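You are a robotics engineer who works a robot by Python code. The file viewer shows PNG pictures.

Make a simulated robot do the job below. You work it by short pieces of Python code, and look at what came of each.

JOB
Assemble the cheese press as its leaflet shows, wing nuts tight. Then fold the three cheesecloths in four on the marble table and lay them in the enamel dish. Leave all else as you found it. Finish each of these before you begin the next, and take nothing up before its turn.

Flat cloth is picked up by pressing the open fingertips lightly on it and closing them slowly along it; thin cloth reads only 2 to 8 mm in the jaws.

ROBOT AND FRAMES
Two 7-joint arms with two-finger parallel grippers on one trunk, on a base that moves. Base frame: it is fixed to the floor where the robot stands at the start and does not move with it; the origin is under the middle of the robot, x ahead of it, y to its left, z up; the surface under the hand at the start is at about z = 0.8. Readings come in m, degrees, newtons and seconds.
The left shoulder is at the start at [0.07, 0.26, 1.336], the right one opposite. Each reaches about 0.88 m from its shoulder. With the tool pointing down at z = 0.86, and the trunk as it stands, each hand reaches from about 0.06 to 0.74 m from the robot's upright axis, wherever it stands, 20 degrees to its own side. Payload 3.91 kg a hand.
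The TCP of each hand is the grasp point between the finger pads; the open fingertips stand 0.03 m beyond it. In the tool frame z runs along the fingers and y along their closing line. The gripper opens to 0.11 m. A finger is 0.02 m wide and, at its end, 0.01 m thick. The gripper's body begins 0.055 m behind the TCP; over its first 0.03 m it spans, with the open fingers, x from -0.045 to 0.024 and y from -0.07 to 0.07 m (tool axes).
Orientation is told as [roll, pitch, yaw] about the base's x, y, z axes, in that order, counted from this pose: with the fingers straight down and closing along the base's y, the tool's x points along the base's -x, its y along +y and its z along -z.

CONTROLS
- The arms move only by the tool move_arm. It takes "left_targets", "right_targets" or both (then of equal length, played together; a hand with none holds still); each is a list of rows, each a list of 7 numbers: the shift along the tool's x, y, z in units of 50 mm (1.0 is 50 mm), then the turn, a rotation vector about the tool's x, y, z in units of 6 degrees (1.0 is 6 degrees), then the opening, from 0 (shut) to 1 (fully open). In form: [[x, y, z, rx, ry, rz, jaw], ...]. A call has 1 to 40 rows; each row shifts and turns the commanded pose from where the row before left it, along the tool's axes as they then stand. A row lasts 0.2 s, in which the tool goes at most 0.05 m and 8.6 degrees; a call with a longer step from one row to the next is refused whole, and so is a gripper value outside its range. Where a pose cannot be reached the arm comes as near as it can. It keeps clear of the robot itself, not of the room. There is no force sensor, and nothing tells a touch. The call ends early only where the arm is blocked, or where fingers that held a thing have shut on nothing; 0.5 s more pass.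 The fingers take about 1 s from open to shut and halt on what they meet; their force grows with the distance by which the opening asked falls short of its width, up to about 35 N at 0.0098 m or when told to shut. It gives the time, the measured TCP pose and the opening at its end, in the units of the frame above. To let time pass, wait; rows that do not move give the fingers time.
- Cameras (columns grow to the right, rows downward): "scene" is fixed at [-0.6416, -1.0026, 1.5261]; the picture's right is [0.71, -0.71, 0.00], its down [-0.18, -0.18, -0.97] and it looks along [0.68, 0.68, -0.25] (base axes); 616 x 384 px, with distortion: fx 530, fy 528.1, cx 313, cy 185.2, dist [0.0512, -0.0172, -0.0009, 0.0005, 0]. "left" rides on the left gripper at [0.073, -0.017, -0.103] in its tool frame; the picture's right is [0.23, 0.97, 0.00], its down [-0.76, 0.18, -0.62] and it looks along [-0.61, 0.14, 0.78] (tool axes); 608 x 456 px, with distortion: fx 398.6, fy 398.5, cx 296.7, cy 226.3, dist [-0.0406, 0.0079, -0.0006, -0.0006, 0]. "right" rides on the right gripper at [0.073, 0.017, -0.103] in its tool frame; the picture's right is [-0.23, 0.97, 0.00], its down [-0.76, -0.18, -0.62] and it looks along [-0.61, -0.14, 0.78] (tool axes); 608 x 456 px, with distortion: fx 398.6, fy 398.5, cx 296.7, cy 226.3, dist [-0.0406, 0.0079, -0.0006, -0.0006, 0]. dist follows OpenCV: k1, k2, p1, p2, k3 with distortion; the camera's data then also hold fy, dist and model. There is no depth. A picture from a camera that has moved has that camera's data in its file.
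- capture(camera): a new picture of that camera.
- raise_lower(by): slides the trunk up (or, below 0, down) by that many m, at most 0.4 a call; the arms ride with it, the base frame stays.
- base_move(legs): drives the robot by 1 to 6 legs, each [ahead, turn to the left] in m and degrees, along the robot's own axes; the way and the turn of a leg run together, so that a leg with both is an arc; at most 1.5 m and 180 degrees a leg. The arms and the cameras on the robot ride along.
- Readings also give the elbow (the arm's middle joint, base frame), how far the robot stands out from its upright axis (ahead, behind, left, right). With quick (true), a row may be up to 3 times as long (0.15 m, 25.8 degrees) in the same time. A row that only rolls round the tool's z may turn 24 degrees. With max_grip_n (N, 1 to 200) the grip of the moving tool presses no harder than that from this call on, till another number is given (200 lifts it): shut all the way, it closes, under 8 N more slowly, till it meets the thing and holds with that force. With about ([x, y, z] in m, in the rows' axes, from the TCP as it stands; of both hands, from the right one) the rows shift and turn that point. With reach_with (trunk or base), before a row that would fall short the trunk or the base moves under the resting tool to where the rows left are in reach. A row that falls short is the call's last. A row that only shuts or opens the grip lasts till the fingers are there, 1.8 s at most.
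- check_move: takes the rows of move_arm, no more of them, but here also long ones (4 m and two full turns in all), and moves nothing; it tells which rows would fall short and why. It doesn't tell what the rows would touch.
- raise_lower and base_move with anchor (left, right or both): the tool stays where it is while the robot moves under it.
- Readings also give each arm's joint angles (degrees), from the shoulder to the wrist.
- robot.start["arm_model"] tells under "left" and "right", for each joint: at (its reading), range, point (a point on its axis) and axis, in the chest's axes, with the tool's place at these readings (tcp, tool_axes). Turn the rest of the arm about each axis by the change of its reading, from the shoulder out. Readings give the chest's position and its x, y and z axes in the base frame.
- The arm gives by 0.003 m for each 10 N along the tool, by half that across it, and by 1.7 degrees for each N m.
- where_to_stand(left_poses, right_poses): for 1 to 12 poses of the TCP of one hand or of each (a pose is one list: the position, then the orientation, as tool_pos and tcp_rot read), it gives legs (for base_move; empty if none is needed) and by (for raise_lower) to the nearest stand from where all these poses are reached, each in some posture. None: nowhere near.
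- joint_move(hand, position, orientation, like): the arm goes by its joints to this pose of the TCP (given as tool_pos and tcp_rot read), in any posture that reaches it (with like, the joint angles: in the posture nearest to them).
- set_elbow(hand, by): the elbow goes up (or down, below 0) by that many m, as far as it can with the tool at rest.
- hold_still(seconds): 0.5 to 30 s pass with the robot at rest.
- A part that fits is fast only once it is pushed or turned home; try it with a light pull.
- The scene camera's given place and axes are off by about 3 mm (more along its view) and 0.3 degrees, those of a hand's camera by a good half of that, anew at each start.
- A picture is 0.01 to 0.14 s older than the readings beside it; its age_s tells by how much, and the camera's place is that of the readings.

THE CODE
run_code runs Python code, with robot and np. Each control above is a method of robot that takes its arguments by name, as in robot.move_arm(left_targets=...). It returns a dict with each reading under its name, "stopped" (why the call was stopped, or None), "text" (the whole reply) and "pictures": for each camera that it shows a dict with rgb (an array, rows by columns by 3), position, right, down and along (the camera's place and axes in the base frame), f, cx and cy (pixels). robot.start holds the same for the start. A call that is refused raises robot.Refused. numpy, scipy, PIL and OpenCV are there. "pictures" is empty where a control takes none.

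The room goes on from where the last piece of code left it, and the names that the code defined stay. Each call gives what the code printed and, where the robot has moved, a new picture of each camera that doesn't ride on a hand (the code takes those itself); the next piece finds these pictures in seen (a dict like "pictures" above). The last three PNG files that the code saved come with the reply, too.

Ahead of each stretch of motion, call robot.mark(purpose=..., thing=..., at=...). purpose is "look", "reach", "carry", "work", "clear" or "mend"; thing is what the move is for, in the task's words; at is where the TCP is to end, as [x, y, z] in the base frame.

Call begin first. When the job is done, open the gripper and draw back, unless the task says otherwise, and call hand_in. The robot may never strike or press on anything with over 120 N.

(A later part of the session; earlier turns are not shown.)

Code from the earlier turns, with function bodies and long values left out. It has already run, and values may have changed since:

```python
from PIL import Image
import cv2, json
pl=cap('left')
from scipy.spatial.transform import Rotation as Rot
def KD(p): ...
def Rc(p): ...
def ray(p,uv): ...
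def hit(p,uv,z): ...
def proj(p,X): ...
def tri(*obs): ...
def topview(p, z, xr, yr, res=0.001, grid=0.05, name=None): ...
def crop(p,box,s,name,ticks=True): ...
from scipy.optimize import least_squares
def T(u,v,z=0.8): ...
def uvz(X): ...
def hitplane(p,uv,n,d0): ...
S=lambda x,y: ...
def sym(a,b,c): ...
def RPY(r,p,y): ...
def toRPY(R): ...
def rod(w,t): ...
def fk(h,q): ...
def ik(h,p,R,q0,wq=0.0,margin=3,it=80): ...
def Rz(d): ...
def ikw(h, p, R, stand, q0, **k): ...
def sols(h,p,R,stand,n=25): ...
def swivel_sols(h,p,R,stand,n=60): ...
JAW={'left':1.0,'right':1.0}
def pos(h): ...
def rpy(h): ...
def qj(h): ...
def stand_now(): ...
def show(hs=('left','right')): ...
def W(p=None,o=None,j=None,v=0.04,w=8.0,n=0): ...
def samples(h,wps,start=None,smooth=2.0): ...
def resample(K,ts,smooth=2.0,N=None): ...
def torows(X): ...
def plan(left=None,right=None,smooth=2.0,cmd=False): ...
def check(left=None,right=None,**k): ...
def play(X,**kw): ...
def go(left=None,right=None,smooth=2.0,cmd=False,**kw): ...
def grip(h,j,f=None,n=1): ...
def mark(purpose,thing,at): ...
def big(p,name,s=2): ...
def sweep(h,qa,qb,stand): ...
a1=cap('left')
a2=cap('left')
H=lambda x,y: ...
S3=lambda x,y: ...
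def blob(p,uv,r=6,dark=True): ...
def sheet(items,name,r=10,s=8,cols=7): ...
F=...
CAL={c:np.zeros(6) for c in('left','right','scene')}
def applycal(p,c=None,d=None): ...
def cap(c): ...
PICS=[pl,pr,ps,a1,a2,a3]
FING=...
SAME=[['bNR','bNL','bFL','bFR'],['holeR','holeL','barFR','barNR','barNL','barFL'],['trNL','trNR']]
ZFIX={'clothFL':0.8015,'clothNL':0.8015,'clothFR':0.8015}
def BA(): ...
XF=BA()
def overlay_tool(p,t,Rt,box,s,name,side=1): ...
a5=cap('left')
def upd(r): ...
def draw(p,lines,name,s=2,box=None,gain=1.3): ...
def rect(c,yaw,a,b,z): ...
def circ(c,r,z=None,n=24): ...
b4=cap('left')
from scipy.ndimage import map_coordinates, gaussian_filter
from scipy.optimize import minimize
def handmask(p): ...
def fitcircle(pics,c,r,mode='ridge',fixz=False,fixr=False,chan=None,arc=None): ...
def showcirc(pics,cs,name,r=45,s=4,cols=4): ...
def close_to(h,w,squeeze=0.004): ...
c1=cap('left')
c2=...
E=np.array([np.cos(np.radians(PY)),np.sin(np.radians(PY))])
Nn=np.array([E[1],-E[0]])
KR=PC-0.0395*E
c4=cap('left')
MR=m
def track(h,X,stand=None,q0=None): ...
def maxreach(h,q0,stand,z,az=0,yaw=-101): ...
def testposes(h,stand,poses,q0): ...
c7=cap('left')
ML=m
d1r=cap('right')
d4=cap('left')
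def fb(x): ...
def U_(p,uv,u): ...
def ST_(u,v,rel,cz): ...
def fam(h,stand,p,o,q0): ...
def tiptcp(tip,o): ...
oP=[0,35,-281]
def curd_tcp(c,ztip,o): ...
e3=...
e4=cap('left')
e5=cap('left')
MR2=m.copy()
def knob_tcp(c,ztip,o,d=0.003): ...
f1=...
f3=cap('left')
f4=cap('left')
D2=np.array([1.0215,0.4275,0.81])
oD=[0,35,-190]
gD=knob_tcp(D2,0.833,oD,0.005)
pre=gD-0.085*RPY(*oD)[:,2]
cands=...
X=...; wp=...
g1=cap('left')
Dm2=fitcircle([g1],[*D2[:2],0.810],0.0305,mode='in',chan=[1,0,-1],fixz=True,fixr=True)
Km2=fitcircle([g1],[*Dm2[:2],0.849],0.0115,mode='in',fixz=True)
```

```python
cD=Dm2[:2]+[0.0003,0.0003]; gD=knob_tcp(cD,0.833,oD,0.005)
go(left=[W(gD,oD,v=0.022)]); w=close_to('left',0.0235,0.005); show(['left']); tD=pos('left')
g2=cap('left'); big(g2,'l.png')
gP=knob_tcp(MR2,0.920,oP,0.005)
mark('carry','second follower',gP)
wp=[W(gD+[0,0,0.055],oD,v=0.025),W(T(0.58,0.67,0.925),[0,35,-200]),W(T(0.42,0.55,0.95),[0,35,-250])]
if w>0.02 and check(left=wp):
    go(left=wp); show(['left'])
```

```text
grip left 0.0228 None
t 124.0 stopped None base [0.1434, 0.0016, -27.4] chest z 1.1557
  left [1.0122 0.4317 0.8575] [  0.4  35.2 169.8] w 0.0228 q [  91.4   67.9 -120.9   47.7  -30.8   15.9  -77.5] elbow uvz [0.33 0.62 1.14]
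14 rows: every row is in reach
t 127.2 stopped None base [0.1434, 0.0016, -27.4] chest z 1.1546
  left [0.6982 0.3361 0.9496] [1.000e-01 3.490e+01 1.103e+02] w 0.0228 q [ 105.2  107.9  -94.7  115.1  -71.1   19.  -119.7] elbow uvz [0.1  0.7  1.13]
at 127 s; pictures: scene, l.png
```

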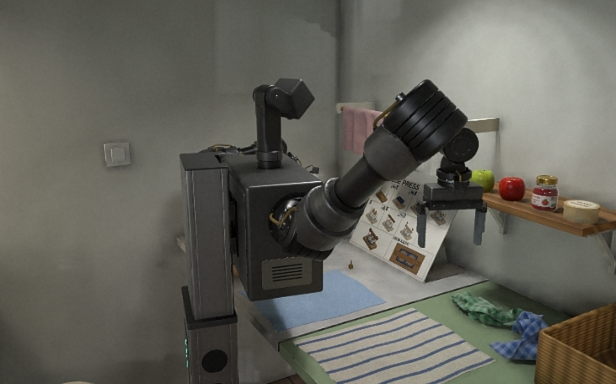

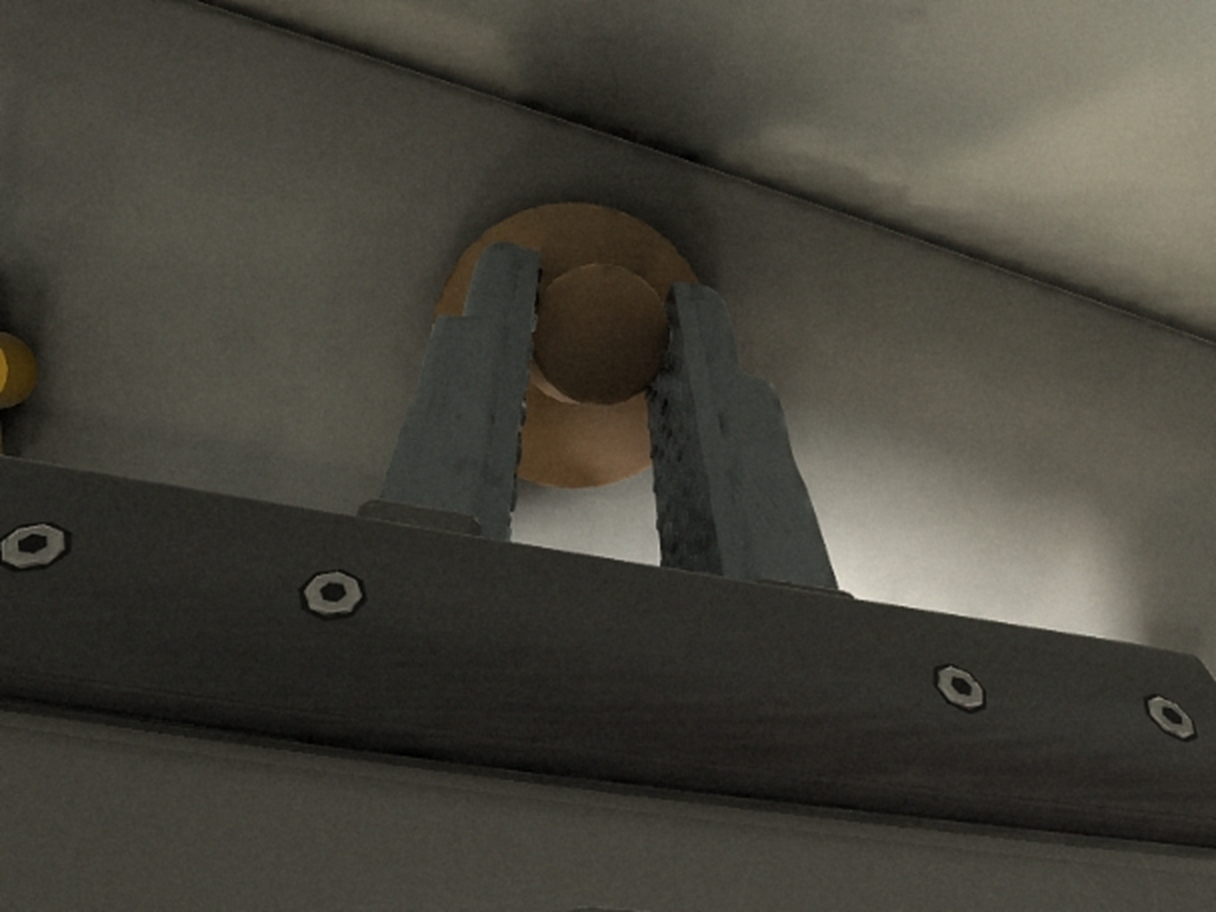

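```python
r=upd(robot.base_move(legs=[[0,27.4]],anchor='left')); show(['left'])
if not r['stopped']:
    r=upd(robot.base_move(legs=[[-0.143,0]])); show(['left'])
    hv=knob_tcp(MR2,0.951,oP,0.005)
    wp=[W(hv+np.r_[0.09*Nn,0.025],oP),W(hv+[0,0,0.022],v=0.03),W(hv,v=0.015)]
    if check(left=wp+[W(gP)]): go(left=wp)
    show(['left']); g3=cap('left'); dzz=pos('left')[2]-tD[2]
    m=fitcircle([g3],[*MR2[:2],0.810+dzz],0.0305,mode='in',chan=[1,0,-1],fixz=True,fixr=True); print('disc-MR2',(m[:2]-MR2[:2]).round(4))
    m2=fitcircle([g3],MR2[:3],ML[3],fixz=True,fixr=True); print('mould-MR2',(m2[:2]-MR2[:2]).round(4))
    _=draw(g3,[(circ(m[:3],m[3]),(255,0,0)),(circ(m2[:3],m2[3]),(0,255,0))],'l.png',s=4,box=(160,40,460,290),gain=1)
```

```text
t 132.2 stopped None base [0.1489, 0.0006, 0.2] chest z 1.1553
  left [0.6978 0.3383 0.9495] [1.000e-01 3.480e+01 1.104e+02] w 0.0228 q [  99.    61.  -100.4   99.   -55.6   21.1 -115. ] elbow uvz [0.09 0.71 1.18]
t 134.1 stopped None base [-0.0015, -0.0027, 0.2] chest z 1.1553
  left [0.5548 0.3389 0.949 ] [  0.2  34.8 110.6] w 0.0228 q [  99.    61.1 -100.4   99.   -55.6   21.1 -115. ] elbow uvz [-0.05  0.67  1.18]
12 rows: every row is in reach
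t 136.7 stopped None base [-0.0014, -0.0027, 0.2] chest z 1.1553
  left [0.3875 0.3228 0.9763] [-0.1 35.3 78.8] w 0.0228 q [ 106.8   72.3 -101.   123.8  -65.3   32.6 -131.2] elbow uvz [-0.12  0.69  1.19]
disc-MR2 [ 0.0003 -0.0008]
mould-MR2 [ 0.0004 -0.0006]
at 137 s; pictures: scene, l.png
```

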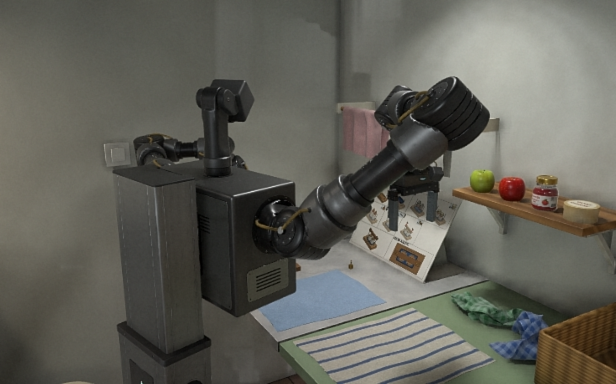

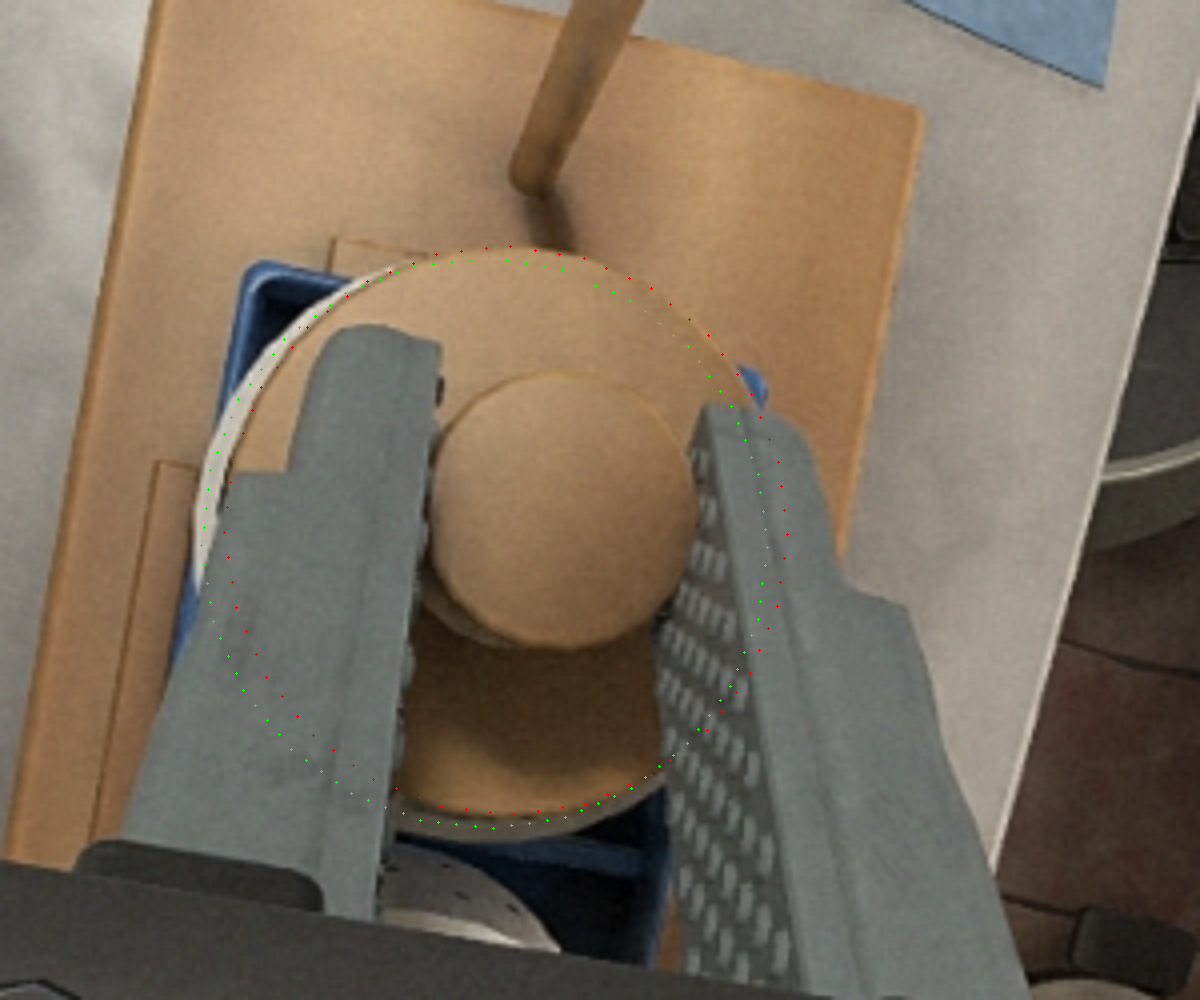

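```python
t=pos('left'); d=np.r_[m2[:2]-m[:2],0]; MR3=m2.copy()
go(left=[W([*(t+d)[:2],tD[2]+0.0872],oP,v=0.010)]); show(['left'])
mark('clear','second follower',t+[0,0,0.06])
grip('left',0.42)
BC=(XF['holeR']+XF['holeL'])/2; dv=XF['holeL']-XF['holeR']; BY=np.degrees(np.arctan2(dv[1],dv[0])); print(BC,BY)
wp=[W(t+[0,0,0.012],v=0.025),W([*(KR-0.01*E+0.02*Nn),1.035],[0,12,79-360],v=0.03,w=6)]
if check(left=wp): go(left=wp)
show(['left']); h1=cap('left'); big(h1,'l.png')
mark('reach','bar of the press',[*BC[:2],0.833])
wp=[W([*BC[:2],1.0],[0,0,BY-360],j=0.55),W([*BC[:2],0.93],v=0.03)]
if check(left=wp+[W([*BC[:2],0.833])]): go(left=wp)
show(['left']); h2=cap('left'); big(h2,'r.png')
```

```text
t 138.3 stopped None base [-0.0014, -0.0027, 0.2] chest z 1.1553
  left [0.3875 0.3236 0.9448] [-0.3 34.9 78.7] w 0.0228 q [ 102.4   72.2 -102.4  123.2  -62.8   28.7 -133.7] elbow uvz [-0.12  0.69  1.18]
[0.52919432 0.31897056 0.8165605 ] 69.59660102106693
8 rows: every row is in reach
t 140.9 stopped None base [-0.0014, -0.0027, 0.2] chest z 1.1544
  left [0.4026 0.3004 1.0349] [-0.1 12.2 79.1] w 0.0466 q [ 126.8   55.1 -108.7  129.2  -74.4   28.9 -114.3] elbow uvz [-0.05  0.65  1.29]
11 rows: every row is in reach
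t 142.9 stopped None base [-0.0014, -0.0027, 0.2] chest z 1.1555
  left [0.5298 0.3199 0.93  ] [-0.1  0.  69.9] w 0.0609 q [ 114.5   38.2 -123.7  102.5  -68.4   14.7 -138.8] elbow uvz [0.06 0.6  1.27]
at 143 s; pictures: scene, l.png, r.png
```

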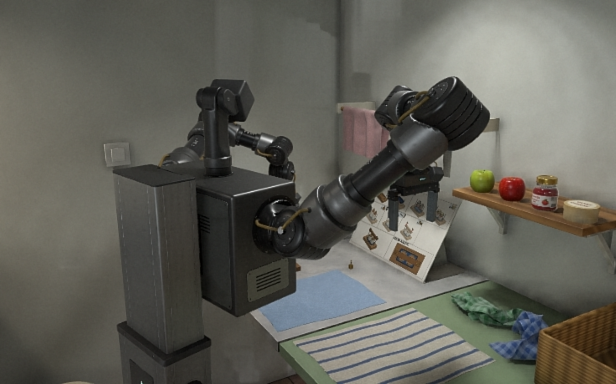

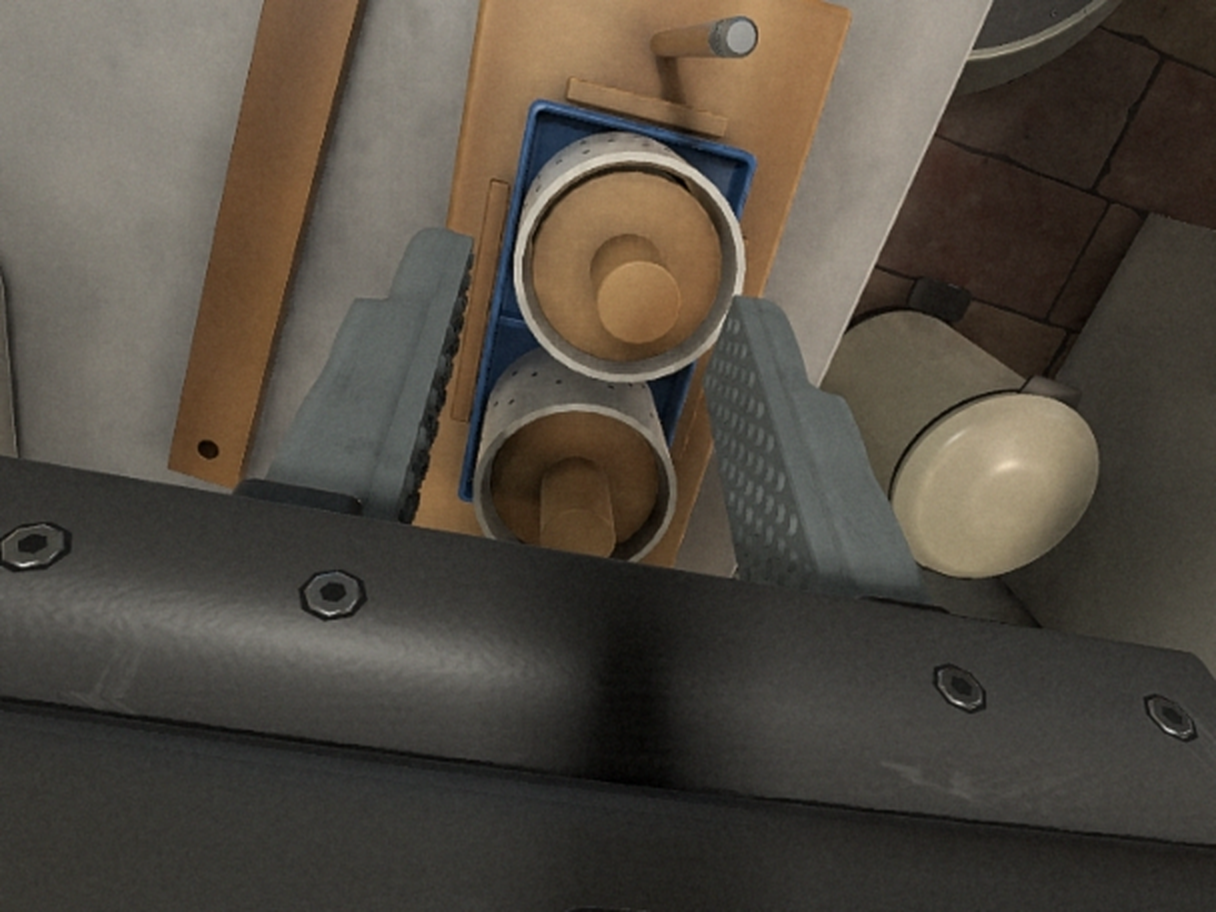

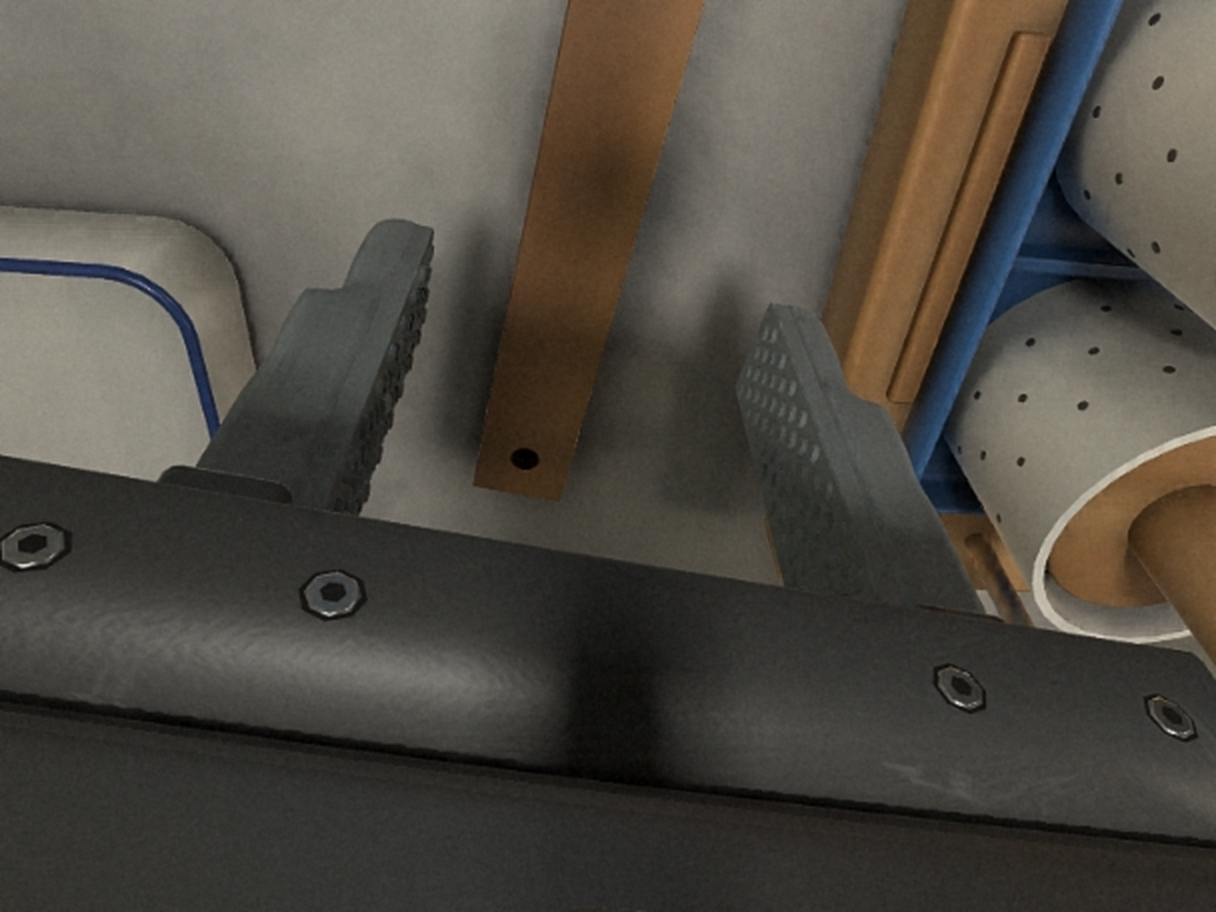

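```python
def blob2(p,X,rad):
    uv=proj(p,X)[0]; r=int(rad*1.9*p['f']/np.linalg.norm(X-p['position']))+3
    for _ in range(2): uv=blob(p,uv,r)
    return uv
F['holeR']+=[(p,blob2(p,XF['holeR'],0.005)) for p in (b4,c1,c2,c7,d4)]
F['holeL']+=[(p,blob2(p,XF['holeL'],0.005)) for p in (a5,c7,f3,h1,h2)]
Z3=lambda x,y:(120+(x+.5)/3-.5,(y+.5)/3-.5)
Z4=lambda x,y,y0=0:(160+(x+.5)/4-.5,y0+(y+.5)/4-.5)
F['bNR']+=[(b4,H(385,358)),(c4,H(349,374)),(e4,Z3(820,182)),(e5,Z3(793,209)),(g3,Z4(925,106,40)),(h1,H(851,8)),(e3,H(1110,296))]
F['bFR']+=[(b4,H(659,411)),(c4,H(700,442)),(e4,Z3(245,39)),(e5,Z3(248,78)),(e3,H(832,189))]
F['clothNL']+=[(b4,H(302,348)),(e4,Z3(952,169)),(e5,Z3(922,194)),(g3,Z4(1104,88,40))]
F['pR']+=[(h1,H(741,36))]
F['clothFL']+=[(c1,H(551,470))]
F['clothFR']+=[(f1,H(789,218)),(d1r,H(543,367))]
sheet([(k+str(i),p,uv) for k in ('holeR','holeL','bNR','bFR','clothNL','pR','clothFL','clothFR') for i,(p,uv) in enumerate(F[k]) if i>=2],'l.png',cols=8)
```

```text
at 143 s; pictures: l.png
```

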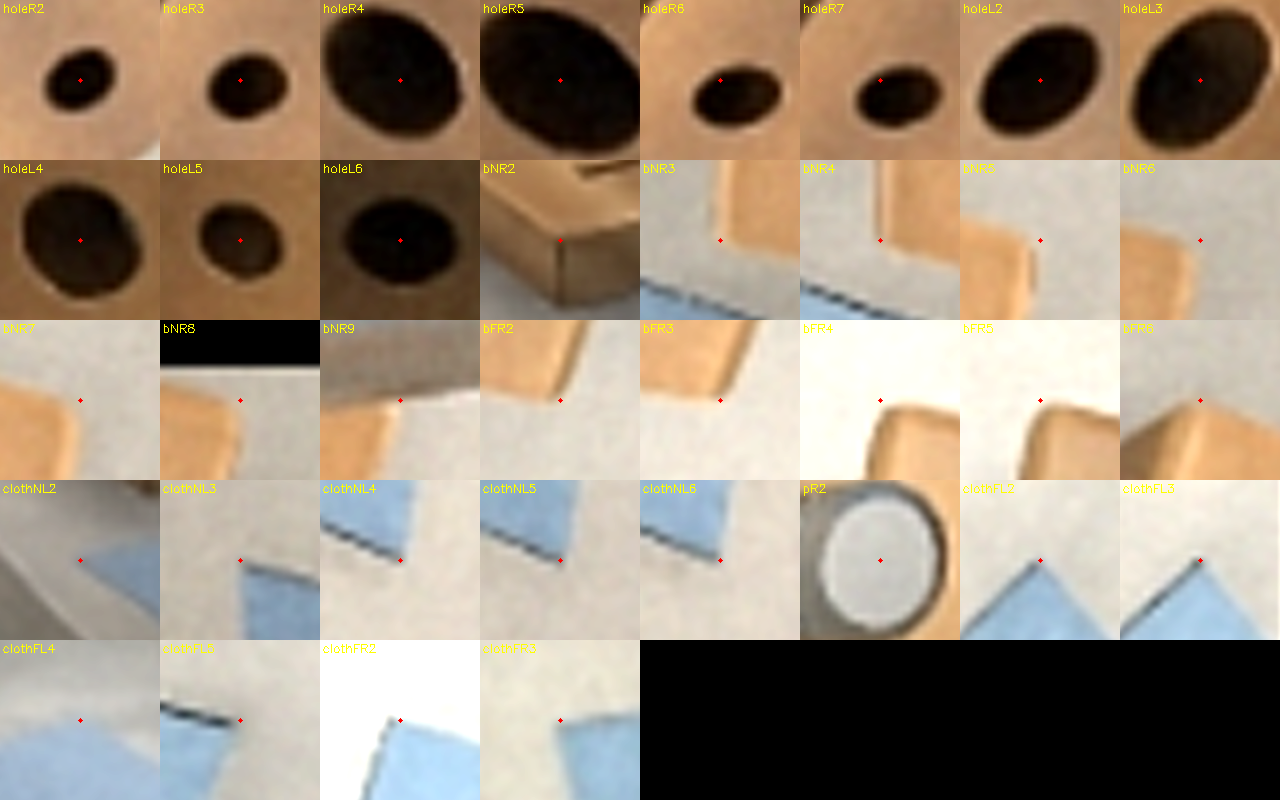

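```python
def blob3(p,uv,r=20):
    g=p['rgb'].astype(float)[...,0]; x,y=int(round(uv[0])),int(round(uv[1])); y0=max(0,y-r); x0=max(0,x-r)
    w=cv2.resize(g[y0:y+r+1,x0:x+r+1],None,fx=4,fy=4,interpolation=cv2.INTER_CUBIC)
    cy,cx=(y-y0)*4+2,(x-x0)*4+2; lo=w[cy-3:cy+4,cx-3:cx+4].mean(); th=(lo+np.median(w))/2
    for _ in range(2):
        n,lab=cv2.connectedComponents((w<th).astype(np.uint8)); m=(lab==lab[cy,cx]).astype(np.uint8)
        ring=cv2.dilate(m,np.ones((17,17)))-cv2.dilate(m,np.ones((11,11))); th=(lo+np.median(w[ring>0]))/2
    Y,X=np.nonzero(m); return (x0+(X.mean()+.5)/4-.5,y0+(Y.mean()+.5)/4-.5)
for k in ('holeR','holeL'): F[k]=[(p,uv if p is pl else blob3(p,uv,22 if p in (c1,c2) else 14)) if False else (p,uv if p is pl else blob3(p,uv,22 if any(p is q for q in (c1,c2)) else 13)) for p,uv in F[k]]
def adj(k,i,d): p,uv=F[k][i]; F[k][i]=(p,(uv[0]+d[0],uv[1]+d[1]))
for k,i,d in [('bNR',3,(0,.5)),('bNR',4,(0,.5)),('bNR',5,(-1,-.5)),('bNR',6,(-1,.3)),('bNR',7,(-.5,.3)),('bNR',8,(0,.3)),('bNR',9,(-.3,-.5)),('bFR',2,(-.5,0)),('bFR',4,(.3,.5)),('bFR',5,(0,.5)),('clothNL',3,(0,.3)),('clothNL',4,(.5,.3)),('clothNL',5,(.5,.5)),('pR',2,(.1,.3)),('clothFL',5,(-.8,.3)),('clothFR',2,(-1,-.3)),('clothFR',3,(-.5,.3))]: adj(k,i,d)
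def BA():
    names=list(F); pics=[]
    for v in F.values():
        for p,_ in v:
            if not any(p is q for q in pics): pics.append(p)
    ids={id(q):i for i,q in enumerate(pics)}
    cams=['left','right','scene']; n0=18+2+6*len(pics)
    x0=np.r_[np.concatenate([CAL[c] for c in cams]),0.056,0.03,np.zeros(6*len(pics)),np.concatenate([tri(*F[k])[0] for k in names])]
    per=[[(j,uv) for j,k in enumerate(names) for p,uv in F[k] if p is q] for q in pics]
    J=[np.array([a for a,b in l]) for l in per]; UV=[np.array([b for a,b in l]) for l in per]
    def res(x):
        C={c:x[6*i:6*i+6] for i,c in enumerate(cams)}; out=[]
        for c in cams:
            s=(0.003,0.3) if c=='scene' else (0.0015,0.17); out+=list(C[c][:3]/s[0])+list(np.degrees(C[c][3:])/s[1])
        D=x[20:n0].reshape(-1,6); out+=list(D[:,:3].ravel()/0.0005)+list(np.degrees(D[:,3:]).ravel()/0.08)
        XX=x[n0:].reshape(-1,3); X=dict(zip(names,XX))
        for i,p in enumerate(pics): out+=list(((proj(applycal(p,C[p['cam']]+D[i]),XX[J[i]])-UV[i])/0.6).ravel())
        for k in ZFIX: out.append((X[k][2]-ZFIX[k])/0.001)
        for g in SAME:
            for k in g[1:]: out.append((X[k][2]-X[g[0]][2])/0.0003)
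        out+=[(x[18]-0.0555)/0.001,(x[19]-0.03)/0.001]
        for c,(p,uvs) in FING.items():
            t,Rt=p['tool']; out+=list(((proj(applycal(p,C[c]),[t+Rt@np.array([xx,yy,x[19]]) for yy in(-x[18],x[18]) for xx in(.01,-.01)])-np.array(uvs))/1.5).ravel())
        return np.array(out)
    s=least_squares(res,x0,x_scale=0.001,loss='soft_l1',max_nfev=25); x=s.x
    for i,c in enumerate(cams): CAL[c]=x[6*i:6*i+6]; print(c,(CAL[c][:3]*1000).round(2),np.degrees(CAL[c][3:]).round(2))
    print('rms',np.sqrt(np.mean(s.fun**2)).round(2),'max',np.abs(s.fun).max().round(1),x[18:20].round(4))
    for p in PICS: p.update(applycal(p))
    global DPIC; DPIC={id(p):d for p,d in zip(pics,x[20:n0].reshape(-1,6))}
    return dict(zip(names,x[n0:].reshape(-1,3)))
XF=BA()
for k,v in XF.items(): print(k,v.round(4))
print('holes',np.linalg.norm(XF['holeL']-XF['holeR']),'posts',np.linalg.norm((XF['pL']-XF['pR'])[:2]))
for nm in 'a1 a2 a3 a5 b4 c1 c2 c4 c7 d4 e3 e4 e5 f1 f3 g3 h1 h2'.split():
    p=globals()[nm]; out=[]
    for k in F:
        for q,uv in F[k]:
            if q is p: out.append((hit(p,uv,XF[k][2])-XF[k])[:2]*1000)
    print(nm,np.mean(out,0).round(1),len(out))
```

```text
left [-0.55  1.22  1.22] [ 0.16 -0.16  0.11]
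right [-0.36 -0.08 -0.17] [ 0.02  0.13 -0.01]
scene [ 0.19 -0.08 -0.79] [ 0.01 -0.09 -0.06]
rms 0.36 max 1.5 [0.0555 0.0289]
holeR [0.4914 0.2174 0.8164]
holeL [0.5666 0.4197 0.8164]
clothFL [0.5935 0.1164 0.8016]
clothNL [0.255  0.2162 0.8015]
clothFR [ 0.5206 -0.1473  0.8012]
bNR [0.3047 0.2327 0.8351]
bNL [0.3557 0.496  0.8351]
bFL [0.4805 0.4707 0.8351]
bFR [0.4298 0.2091 0.8353]
pL [0.4128 0.4585 0.968 ]
pR [0.3712 0.2466 0.9661]
trNL [0.4752 0.6378 0.8174]
trNR [0.4871 0.556  0.8174]
barFR [0.5011 0.197  0.8165]
barNR [0.4713 0.2067 0.8165]
barNL [0.5579 0.441  0.8164]
barFL [0.587  0.4301 0.8164]
holes 0.21578804514884264 posts 0.2159686632860605
a1 [-0.  -0.1] 11
a2 [-0.1 -0. ] 10
a3 [-0.2  0.2] 6
a5 [-0.1  0.2] 1
b4 [ 0.  -0.1] 4
c1 [-0.   0.2] 2
c2 [0.2 0.3] 1
c4 [-0.2  0.3] 2
c7 [0.1 0.1] 2
d4 [-0.3 -0. ] 1
e3 [-0.7 -0.4] 2
e4 [0.3 0.1] 3
e5 [ 0.1 -0. ] 3
f1 [ 0.2 -0.2] 1
f3 [-0.1 -0.1] 1
g3 [ 0.2 -0. ] 2
h1 [ 0.  -0.5] 3
h2 [ 0.2 -0.3] 1
at 143 s; pictures: none, as the robot has not moved
```

```python
def postlines(p,c,r,z0=0.84,z1=0.965,n=60):
    d=np.array(c[:2])-p['position'][:2]; nrm=np.array([-d[1],d[0]])/np.linalg.norm(d); zs=np.linspace(z0,z1,n)
    return [np.c_[np.tile(np.array(c[:2])+s*r*nrm,(n,1)),zs] for s in(-1,1)]
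def fitpost(pics,c,r=0.0035,fixr=False):
    x=np.r_[c[:2],r]; G=[[gaussian_filter(p['rgb'][...,k].astype(float),0.7) for k in range(3)] for p in pics]; M=[handmask(p) for p in pics]
    def f(y):
        y=y/1000; tot=0
        for p,g,m in zip(pics,G,M):
            rr=r if fixr else y[2]
            for A,B in zip(postlines(p,y,rr-0.0004),postlines(p,y,rr+0.0004)):
                a,b=proj(p,A),proj(p,B); v=(a[:,0]>3)&(a[:,0]<604)&(a[:,1]>3)&(a[:,1]<450); v[v]=m[a[v,1].astype(int),a[v,0].astype(int)]
                if v.any(): tot+=np.sqrt(np.sqrt(sum((map_coordinates(q,a[v][:,::-1].T,order=1)-map_coordinates(q,b[v][:,::-1].T,order=1))**2 for q in g))).sum()
        return -tot
    y0=x*1000; s=minimize(f,y0,method='Nelder-Mead',options=dict(initial_simplex=np.vstack([y0,y0+np.eye(3)*0.5]),xatol=0.01)); return s.x/1000
PRf=fitpost([a2,b4,c4,e3,e4,e5,g3,h1],XF['pR']); print(PRf.round(4))
PLf=fitpost([a1,a2,a5,h2,pl],XF['pL'],PRf[2],fixr=True); print(PLf.round(4))
top=fitcircle([h1],[*PRf[:2],0.967],0.003,mode='in',fixz=True); print(top.round(4))
tiles=[]
for p,c in ((h1,PRf),(e5,PRf),(e3,PRf),(b4,PRf),(a2,PLf),(h2,PLf)):
    uv=proj(p,[*c[:2],0.89])[0]; x=int(np.clip(uv[0],70,538)); y=int(np.clip(uv[1],70,380))
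    tiles.append(draw(p,[(l[[0,-1]],(255,0,0)) for l in postlines(p,c,PRf[2])]+[(circ([*c[:2],0.967],PRf[2]),(0,255,0))],None,s=3,box=(x-70,y-70,x+70,y+70),gain=1.1))
Image.fromarray(np.vstack([np.hstack(tiles[:3]),np.hstack(tiles[3:])])).save('l.png')
hR=fitcircle([c1,c2],XF['holeR'],0.0047,mode='out',fixz=True); print('hole',hR.round(4))
```

```text
[0.3719 0.2464 0.0039]
[0.413  0.4588 0.0038]
[0.3716 0.2462 0.967  0.0029]
hole [0.4916 0.2175 0.8164 0.0048]
at 143 s; pictures: l.png
```

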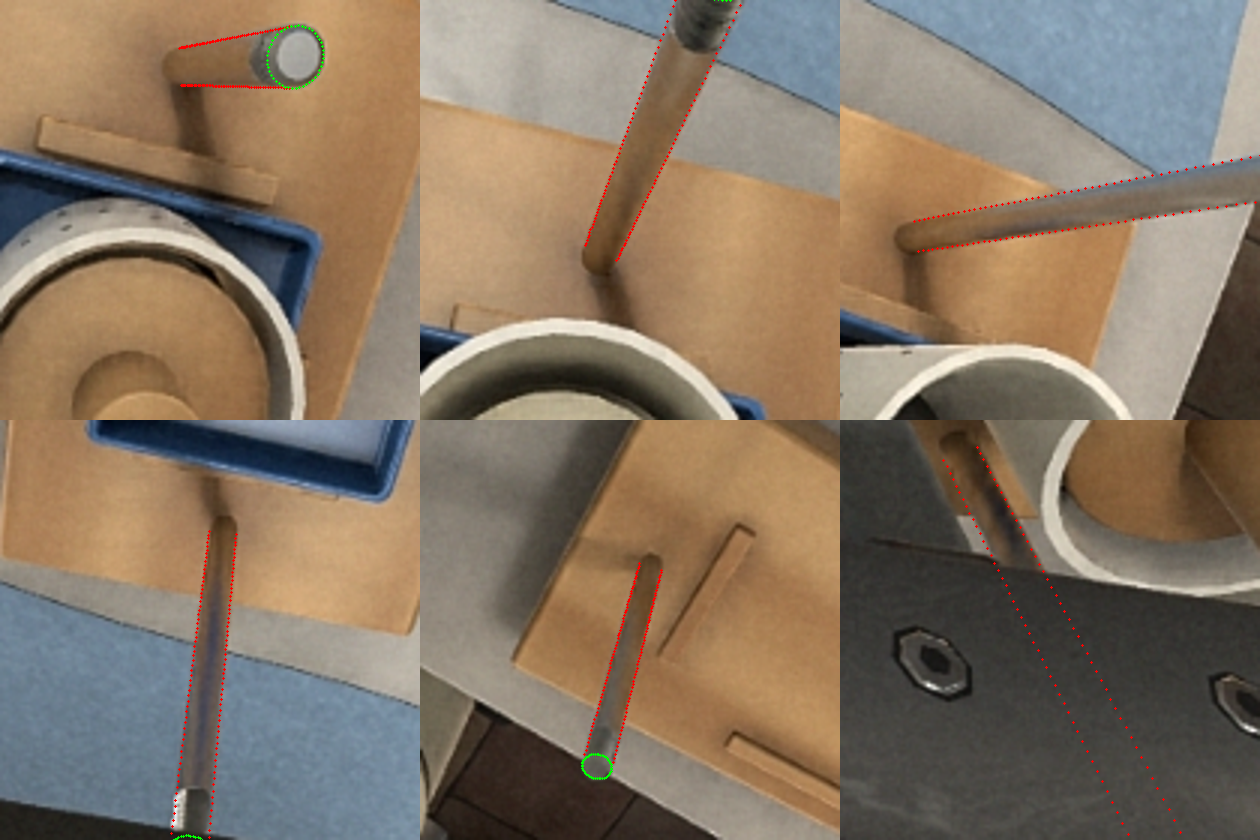

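```python
PR_=np.array([0.3718,0.2463]); PL_=np.array([0.4130,0.4587]); PM=(PR_+PL_)/2; PYAW=np.degrees(np.arctan2(*(PL_-PR_)[::-1]))
BC=(XF['holeR']+XF['holeL'])/2; dv=XF['holeL']-XF['holeR']; BY=np.degrees(np.arctan2(dv[1],dv[0])); print(BC,BY,PM,PYAW)
go(left=[W([*BC[:2],0.86],[0,0,BY],v=0.03,j=0.45),W([*BC[:2],0.8335],v=0.015)]); show(['left'])
i0=cap('left'); w=close_to('left',0.031,0.006); show(['left']); i1=cap('left'); tB=(pos('left'),rpy('left'))
Image.fromarray(np.vstack([i0['rgb'][:320],i1['rgb'][:320]])).resize((912,960),Image.LANCZOS).save('l.png')
```

```text
[0.52900776 0.31855971 0.81644484] 69.62426549442328 [0.3924 0.3525] 79.02245410616936
t 144.6 stopped None base [-0.0014, -0.0027, 0.2] chest z 1.155
  left [0.5291 0.3185 0.8333] [ 0.1  0.  69.4] w 0.0496 q [ 103.6   36.7 -126.9   99.1  -60.2    6.5 -140.2] elbow uvz [0.08 0.59 1.21]
grip left 0.0313 None
t 146.2 stopped None base [-0.0014, -0.0027, 0.2] chest z 1.1551
  left [0.5284 0.3184 0.8334] [ 0.1  0.  69.4] w 0.0313 q [ 103.6   36.7 -126.8   99.3  -60.2    6.4 -140.1] elbow uvz [0.08 0.59 1.21]
at 146 s; pictures: scene, l.png
```

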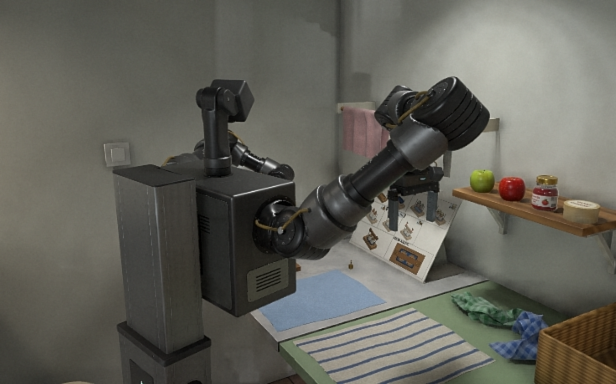

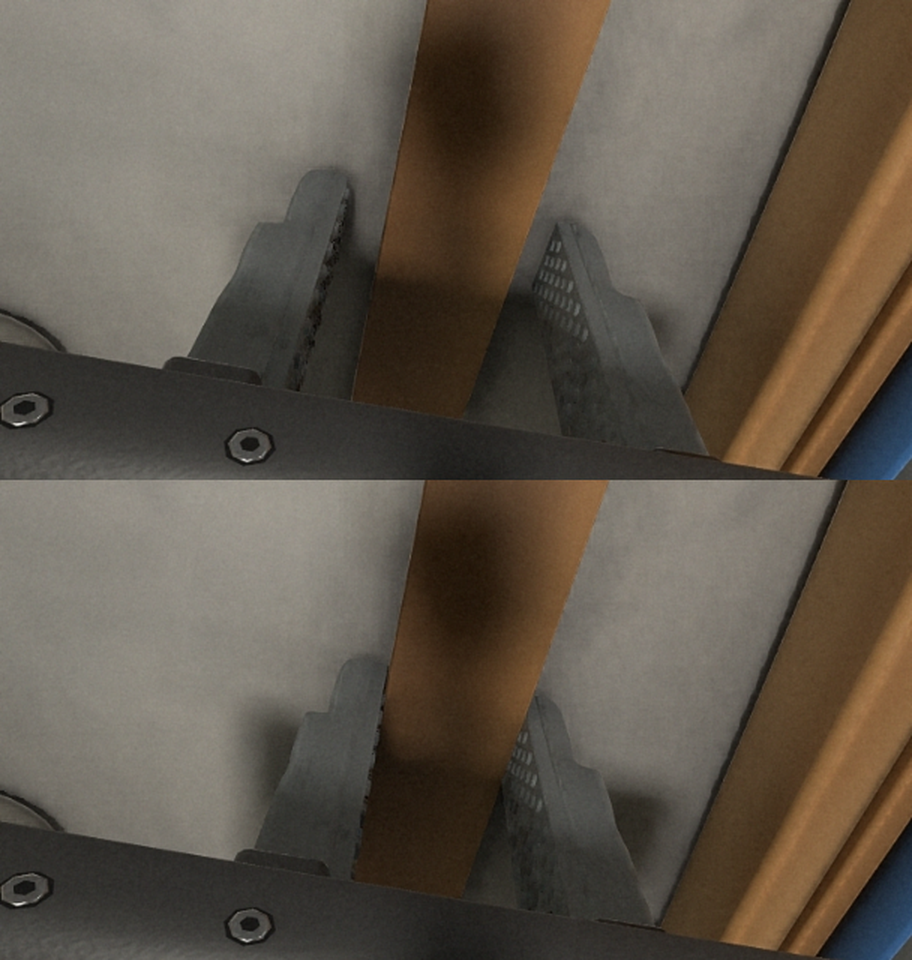

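```python
mark('carry','bar of the press',[*PM,0.970])
wp=[W([*BC[:2],0.90],[0,0,BY],v=0.03),W([*(BC[:2]-0.03*Nn+0.01*E),1.02],[0,0,PYAW]),W([*PM,1.02],v=0.03),W([*PM,1.007],v=0.01)]
if check(left=wp+[W([*PM,0.968])]): go(left=wp)
show(['left']); i2=cap('left'); big(i2,'l.png')
def edgeline(p,c,yaw,off,z,s0,s1,rng_=0.002,n=40,chan=None):
    e=np.array([np.cos(np.radians(yaw)),np.sin(np.radians(yaw))]); f=np.array([-e[1],e[0]])
    G=[gaussian_filter(p['rgb'][...,k].astype(float),0.8) for k in range(3)]; ds=np.linspace(-rng_,rng_,81); out=[]
    for s in np.linspace(s0,s1,n):
        P_=np.c_[np.array(c[:2])+s*e+np.outer(off+ds,f),np.full(len(ds),z)]; uv=proj(p,P_)
        if uv.min()<2: continue
        I=np.array([map_coordinates(g,uv[:,::-1].T,order=3,prefilter=False) for g in G]); 
        g=np.linalg.norm(np.gradient(I,axis=1),axis=0) if chan is None else np.abs(np.gradient(np.array(chan)@I))
        k=g.argmax()
        if 0<k<80: out.append((s,off+ds[k]))
    o=np.array(out); r=least_squares(lambda x:x[0]+x[1]*o[:,0]-o[:,1],[off,0],loss='cauchy',f_scale=0.0001)
    return np.array([r.x[0]*1000,np.degrees(r.x[1]),np.median(np.abs(r.fun))*1000,len(o)]).round(2)
ch=[1,0,-1]
for nm,p,c,y,z in (('before grip',i0,BC,BY,0.8164),('gripped',i1,BC,BY,0.8164),('h2',h2,BC,BY,0.8164)):
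    print(nm,edgeline(p,c,y,0.0157,z,-0.05,0.035,chan=ch),edgeline(p,c,y,-0.0157,z,-0.05,0.035,chan=ch))
zb=0.8164+pos('left')[2]-tB[0][2]
print('hover',edgeline(i2,PM,PYAW,0.0157,zb,-0.05,0.035),edgeline(i2,PM,PYAW,-0.0157,zb,-0.05,0.035))
```

```text
14 rows: every row is in reach
t 149.2 stopped None base [-0.0014, -0.0027, 0.2] chest z 1.1556
  left [0.3926 0.3518 1.0074] [-0.2 -0.2 78.9] w 0.0313 q [ 134.2   53.1 -123.9  133.5  -75.1   20.  -115.9] elbow uvz [-0.06  0.64  1.32]
before grip [ 1.56e+01 -1.00e-02  1.00e-02  4.00e+01] [-16.18   0.12   0.08  40.  ]
gripped [15.76 -0.09  0.04 40.  ] [-15.56   0.8    0.12  40.  ]
h2 [15.78 -0.04  0.06 35.  ] [-1.607e+01  1.000e-02  3.000e-02  3.200e+01]
hover [14.9   0.04  0.08 40.  ] [-17.03  -0.11   0.06  40.  ]
at 149 s; pictures: scene, l.png
```

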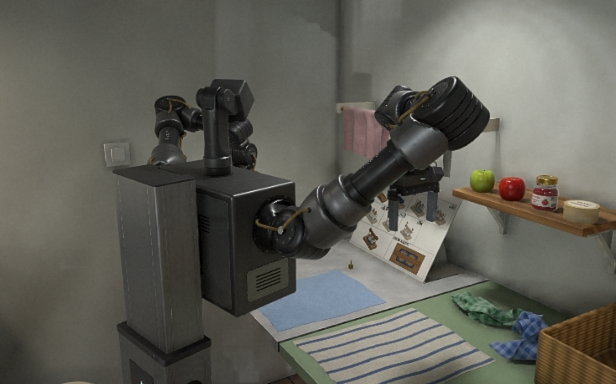

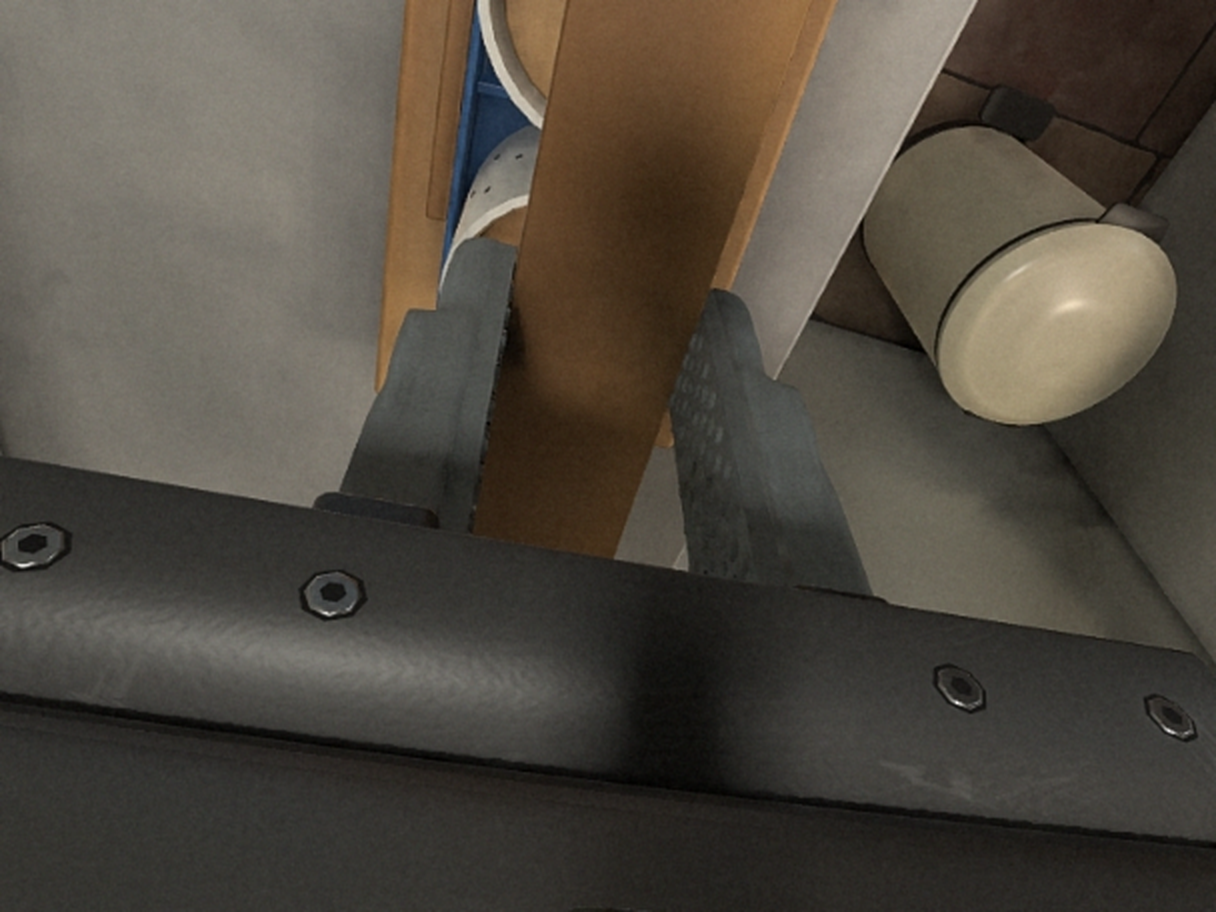

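```python
np.set_printoptions(suppress=True)
for nm,p,a,b in (('i2',i2,(-0.015,0.07),(-0.01,0.05)),('h1',h1,(-0.12,-0.07),(-0.12,-0.05)),('b4',b4,(-0.12,0.02),(-0.12,0.01)),('e5',e5,(-0.12,-0.085),(-0.12,0.0)),('a2',a2,(-0.12,0.12),(-0.1,0.12))):
    print(nm,'far',edgeline(p,PM,PYAW,-0.064,0.8345,*a,chan=ch,rng_=0.003),'near',edgeline(p,PM,PYAW,0.064,0.8345,*b,chan=ch,rng_=0.003))
mlr=fitcircle([h1],ML[:3],ML[3],fixz=True,fixr=True); mrr=fitcircle([h1],MR[:3],ML[3],fixz=True,fixr=True)
f4.update(applycal(f4)); ml4=fitcircle([f4],ML[:3],ML[3],fixz=True,fixr=True); mr5=fitcircle([e5],MR[:3],ML[3],fixz=True,fixr=True)
print(mlr.round(4),ml4.round(4),mrr.round(4),mr5.round(4))
_=draw(i2,[(circ(ml4[:3],ML[3]),(255,0,0)),(circ(mrr[:3],ML[3]),(255,0,0)),(rect(PM,PYAW,0.0001,0.083,0.850),(0,255,0))],'l.png',s=7,box=(200,0,300,140),gain=1.1)
_=draw(h1,[(circ(ml4[:3],ML[3]),(255,0,0)),(circ(mrr[:3],ML[3]),(255,0,0)),(rect(PM,PYAW,0.0001,0.083,0.850),(0,255,0))],'r.png',s=7,box=(220,110,320,250),gain=1.1)
```

```text
i2 far [-64.77   0.02   0.06  39.  ] near [64.62  0.16  0.04 40.  ]
h1 far [-64.74   0.02   0.05  28.  ] near [64.89  0.16  0.03 40.  ]
b4 far [-64.8    0.02   0.06  40.  ] near [64.64  0.08  0.07 40.  ]
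e5 far [-64.76   0.07   0.02  40.  ] near [64.73  0.16  0.05 40.  ]
a2 far [-64.64   0.16   0.14  40.  ] near [64.94  0.15  0.09 40.  ]
[0.4004 0.3911 0.9072 0.0346] [0.4006 0.3914 0.9072 0.0346] [0.3856 0.3117 0.9064 0.0346] [0.3857 0.3118 0.9064 0.0346]
at 149 s; pictures: l.png, r.png
```

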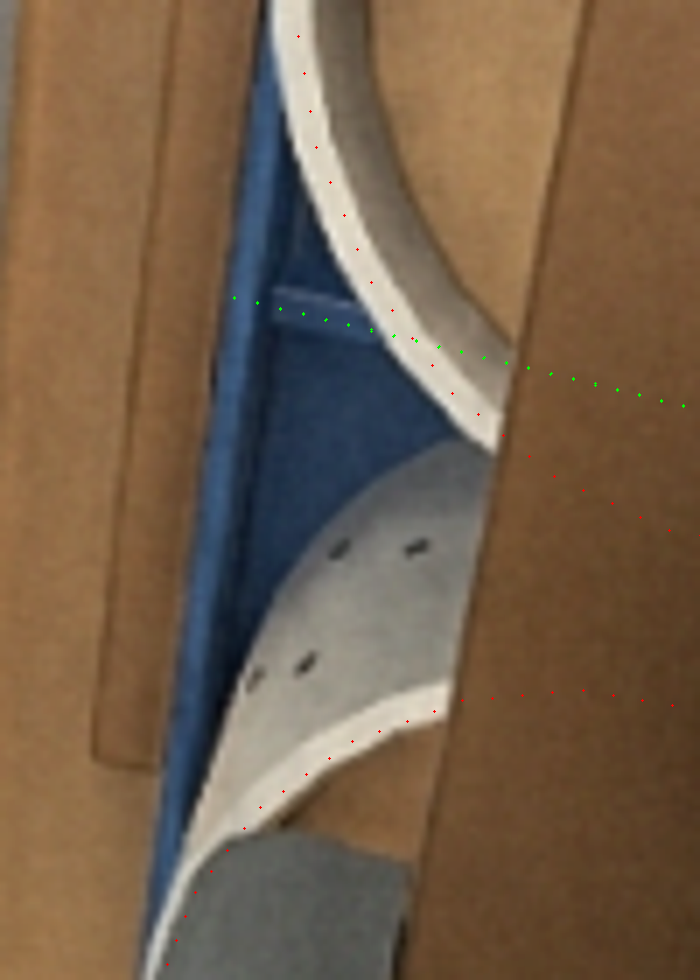

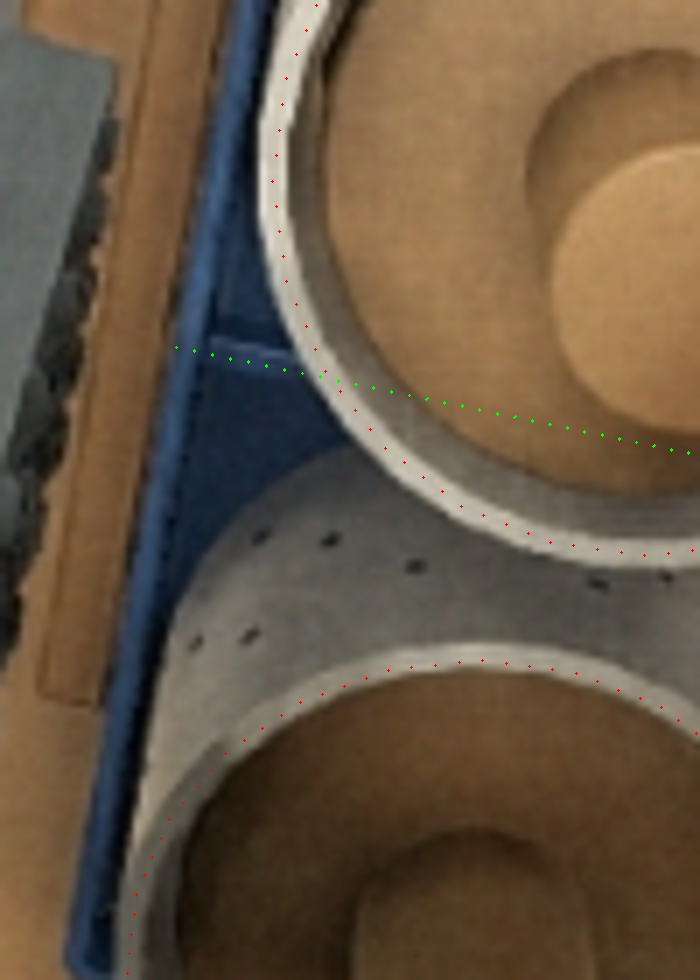

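```python
OFF={}
for c in ('left','right'):
    L=[p for p in PICS if p['cam']==c and 'tool' in p]
    o=np.array([p['tool'][1].T@(p['nom'][0]-p['tool'][0]) for p in L]); Rr=Rot.from_matrix([p['tool'][1].T@p['nom'][1].T for p in L])
    OFF[c]=(o.mean(0),Rr.mean().as_matrix()); print(c,len(L),o.mean(0).round(4),(o.std(0)*1000).round(2),np.degrees((Rr.mean().inv()*Rr).as_rotvec().std(0)).round(3))
def toolof(p):
    o,Rr=OFF[p['cam']]; Rt=Rot.from_matrix(p['nom'][1].T@Rr.T).as_matrix(); return p['nom'][0]-Rt@o,Rt
for p in (i0,i1,i2):
    t,Rt=toolof(p); print(t.round(4),toRPY(Rt).round(2),p['tool'][0],toRPY(p['tool'][1]).round(2))
t1,R1=toolof(i1); t2,R2=toolof(i2)
for k,P_ in (('holeR',PR_),('holeL',PL_)):
    x=t2+R2@R1.T@(XF[k]-t1); d=x[:2]-P_; print(k,x.round(4),'along',round(d@E*1000,2),'out',round(d@Nn*1000,2))
```

```text
left 37 [ 0.0725 -0.017  -0.1029] [0.4  0.47 0.15] [0.03  0.029 0.023]
right 2 [ 0.0725  0.0173 -0.103 ] [0.23 0.24 0.06] [0.009 0.039 0.004]
[0.5297 0.3187 0.8333] [ 0.12  0.01 69.42] [0.5291 0.3185 0.8333] [ 0.1  0.  69.4]
[0.529  0.3186 0.8332] [ 0.12  0.04 69.43] [0.5284 0.3184 0.8334] [ 0.1  0.  69.4]
[0.393  0.352  1.0074] [-0.21 -0.18 78.88] [0.3926 0.3518 1.0074] [-0.2 -0.2 78.9]
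holeR [0.3727 0.2461 0.9902] along -0.06 out 0.9
holeL [0.4136 0.4579 0.991 ] along -0.63 out 0.71
at 149 s; pictures: none, as the robot has not moved
```

```python
def nudge(h,d,dyaw=0,n=3,j=None,**kw):
    p0=pos(h); o0=rpy(h); j=JAW[h] if j is None else j
    s=np.linspace(0,1,n+1); s=s*s*(3-2*s) if n>2 else s
    X=np.array([np.r_[p0+np.array(d)*a,o0+[0,0,dyaw*a],JAW[h]+(j-JAW[h])*a] for a in s]); return play({h:X},**kw)
def barerr():
    p=cap('left'); t2,R2=toolof(p); zb=0.8164+t2[2]-t1[2]
    a=edgeline(p,PM,PYAW,0.0157,zb,-0.05,0.035,rng_=0.0025); b=edgeline(p,PM,PYAW,-0.0157,zb,-0.05,0.035,rng_=0.0025)
    print('edges: out',round(-(a[0]+b[0])/2-0.2,2),'yaw',round((a[1]+b[1])/2-0.05,2),'width',round(a[0]-b[0],2),'rpy',toRPY(R2).round(2),'z',t2[2].round(4))
    for k,P_ in (('holeR',PR_),('holeL',PL_)):
        x=t2+R2@R1.T@(XF[k]-t1); d=x[:2]-P_; print(' ',k,'top z',x[2].round(4),'along',round(d@E*1000,2),'out',round(d@Nn*1000,2))
    return p
nudge('left',np.r_[-0.00085*Nn+0.00035*E,-0.0045],0.1,n=2); i3=barerr()
```

```text
edges: out 0.34 yaw -0.08 width 31.86 rpy [-0.16 -0.15 78.91] z 1.0027
  holeR top z 0.9857 along 0.91 out 0.4
  holeL top z 0.9863 along 0.33 out 0.1
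at 150 s; pictures: scene
```

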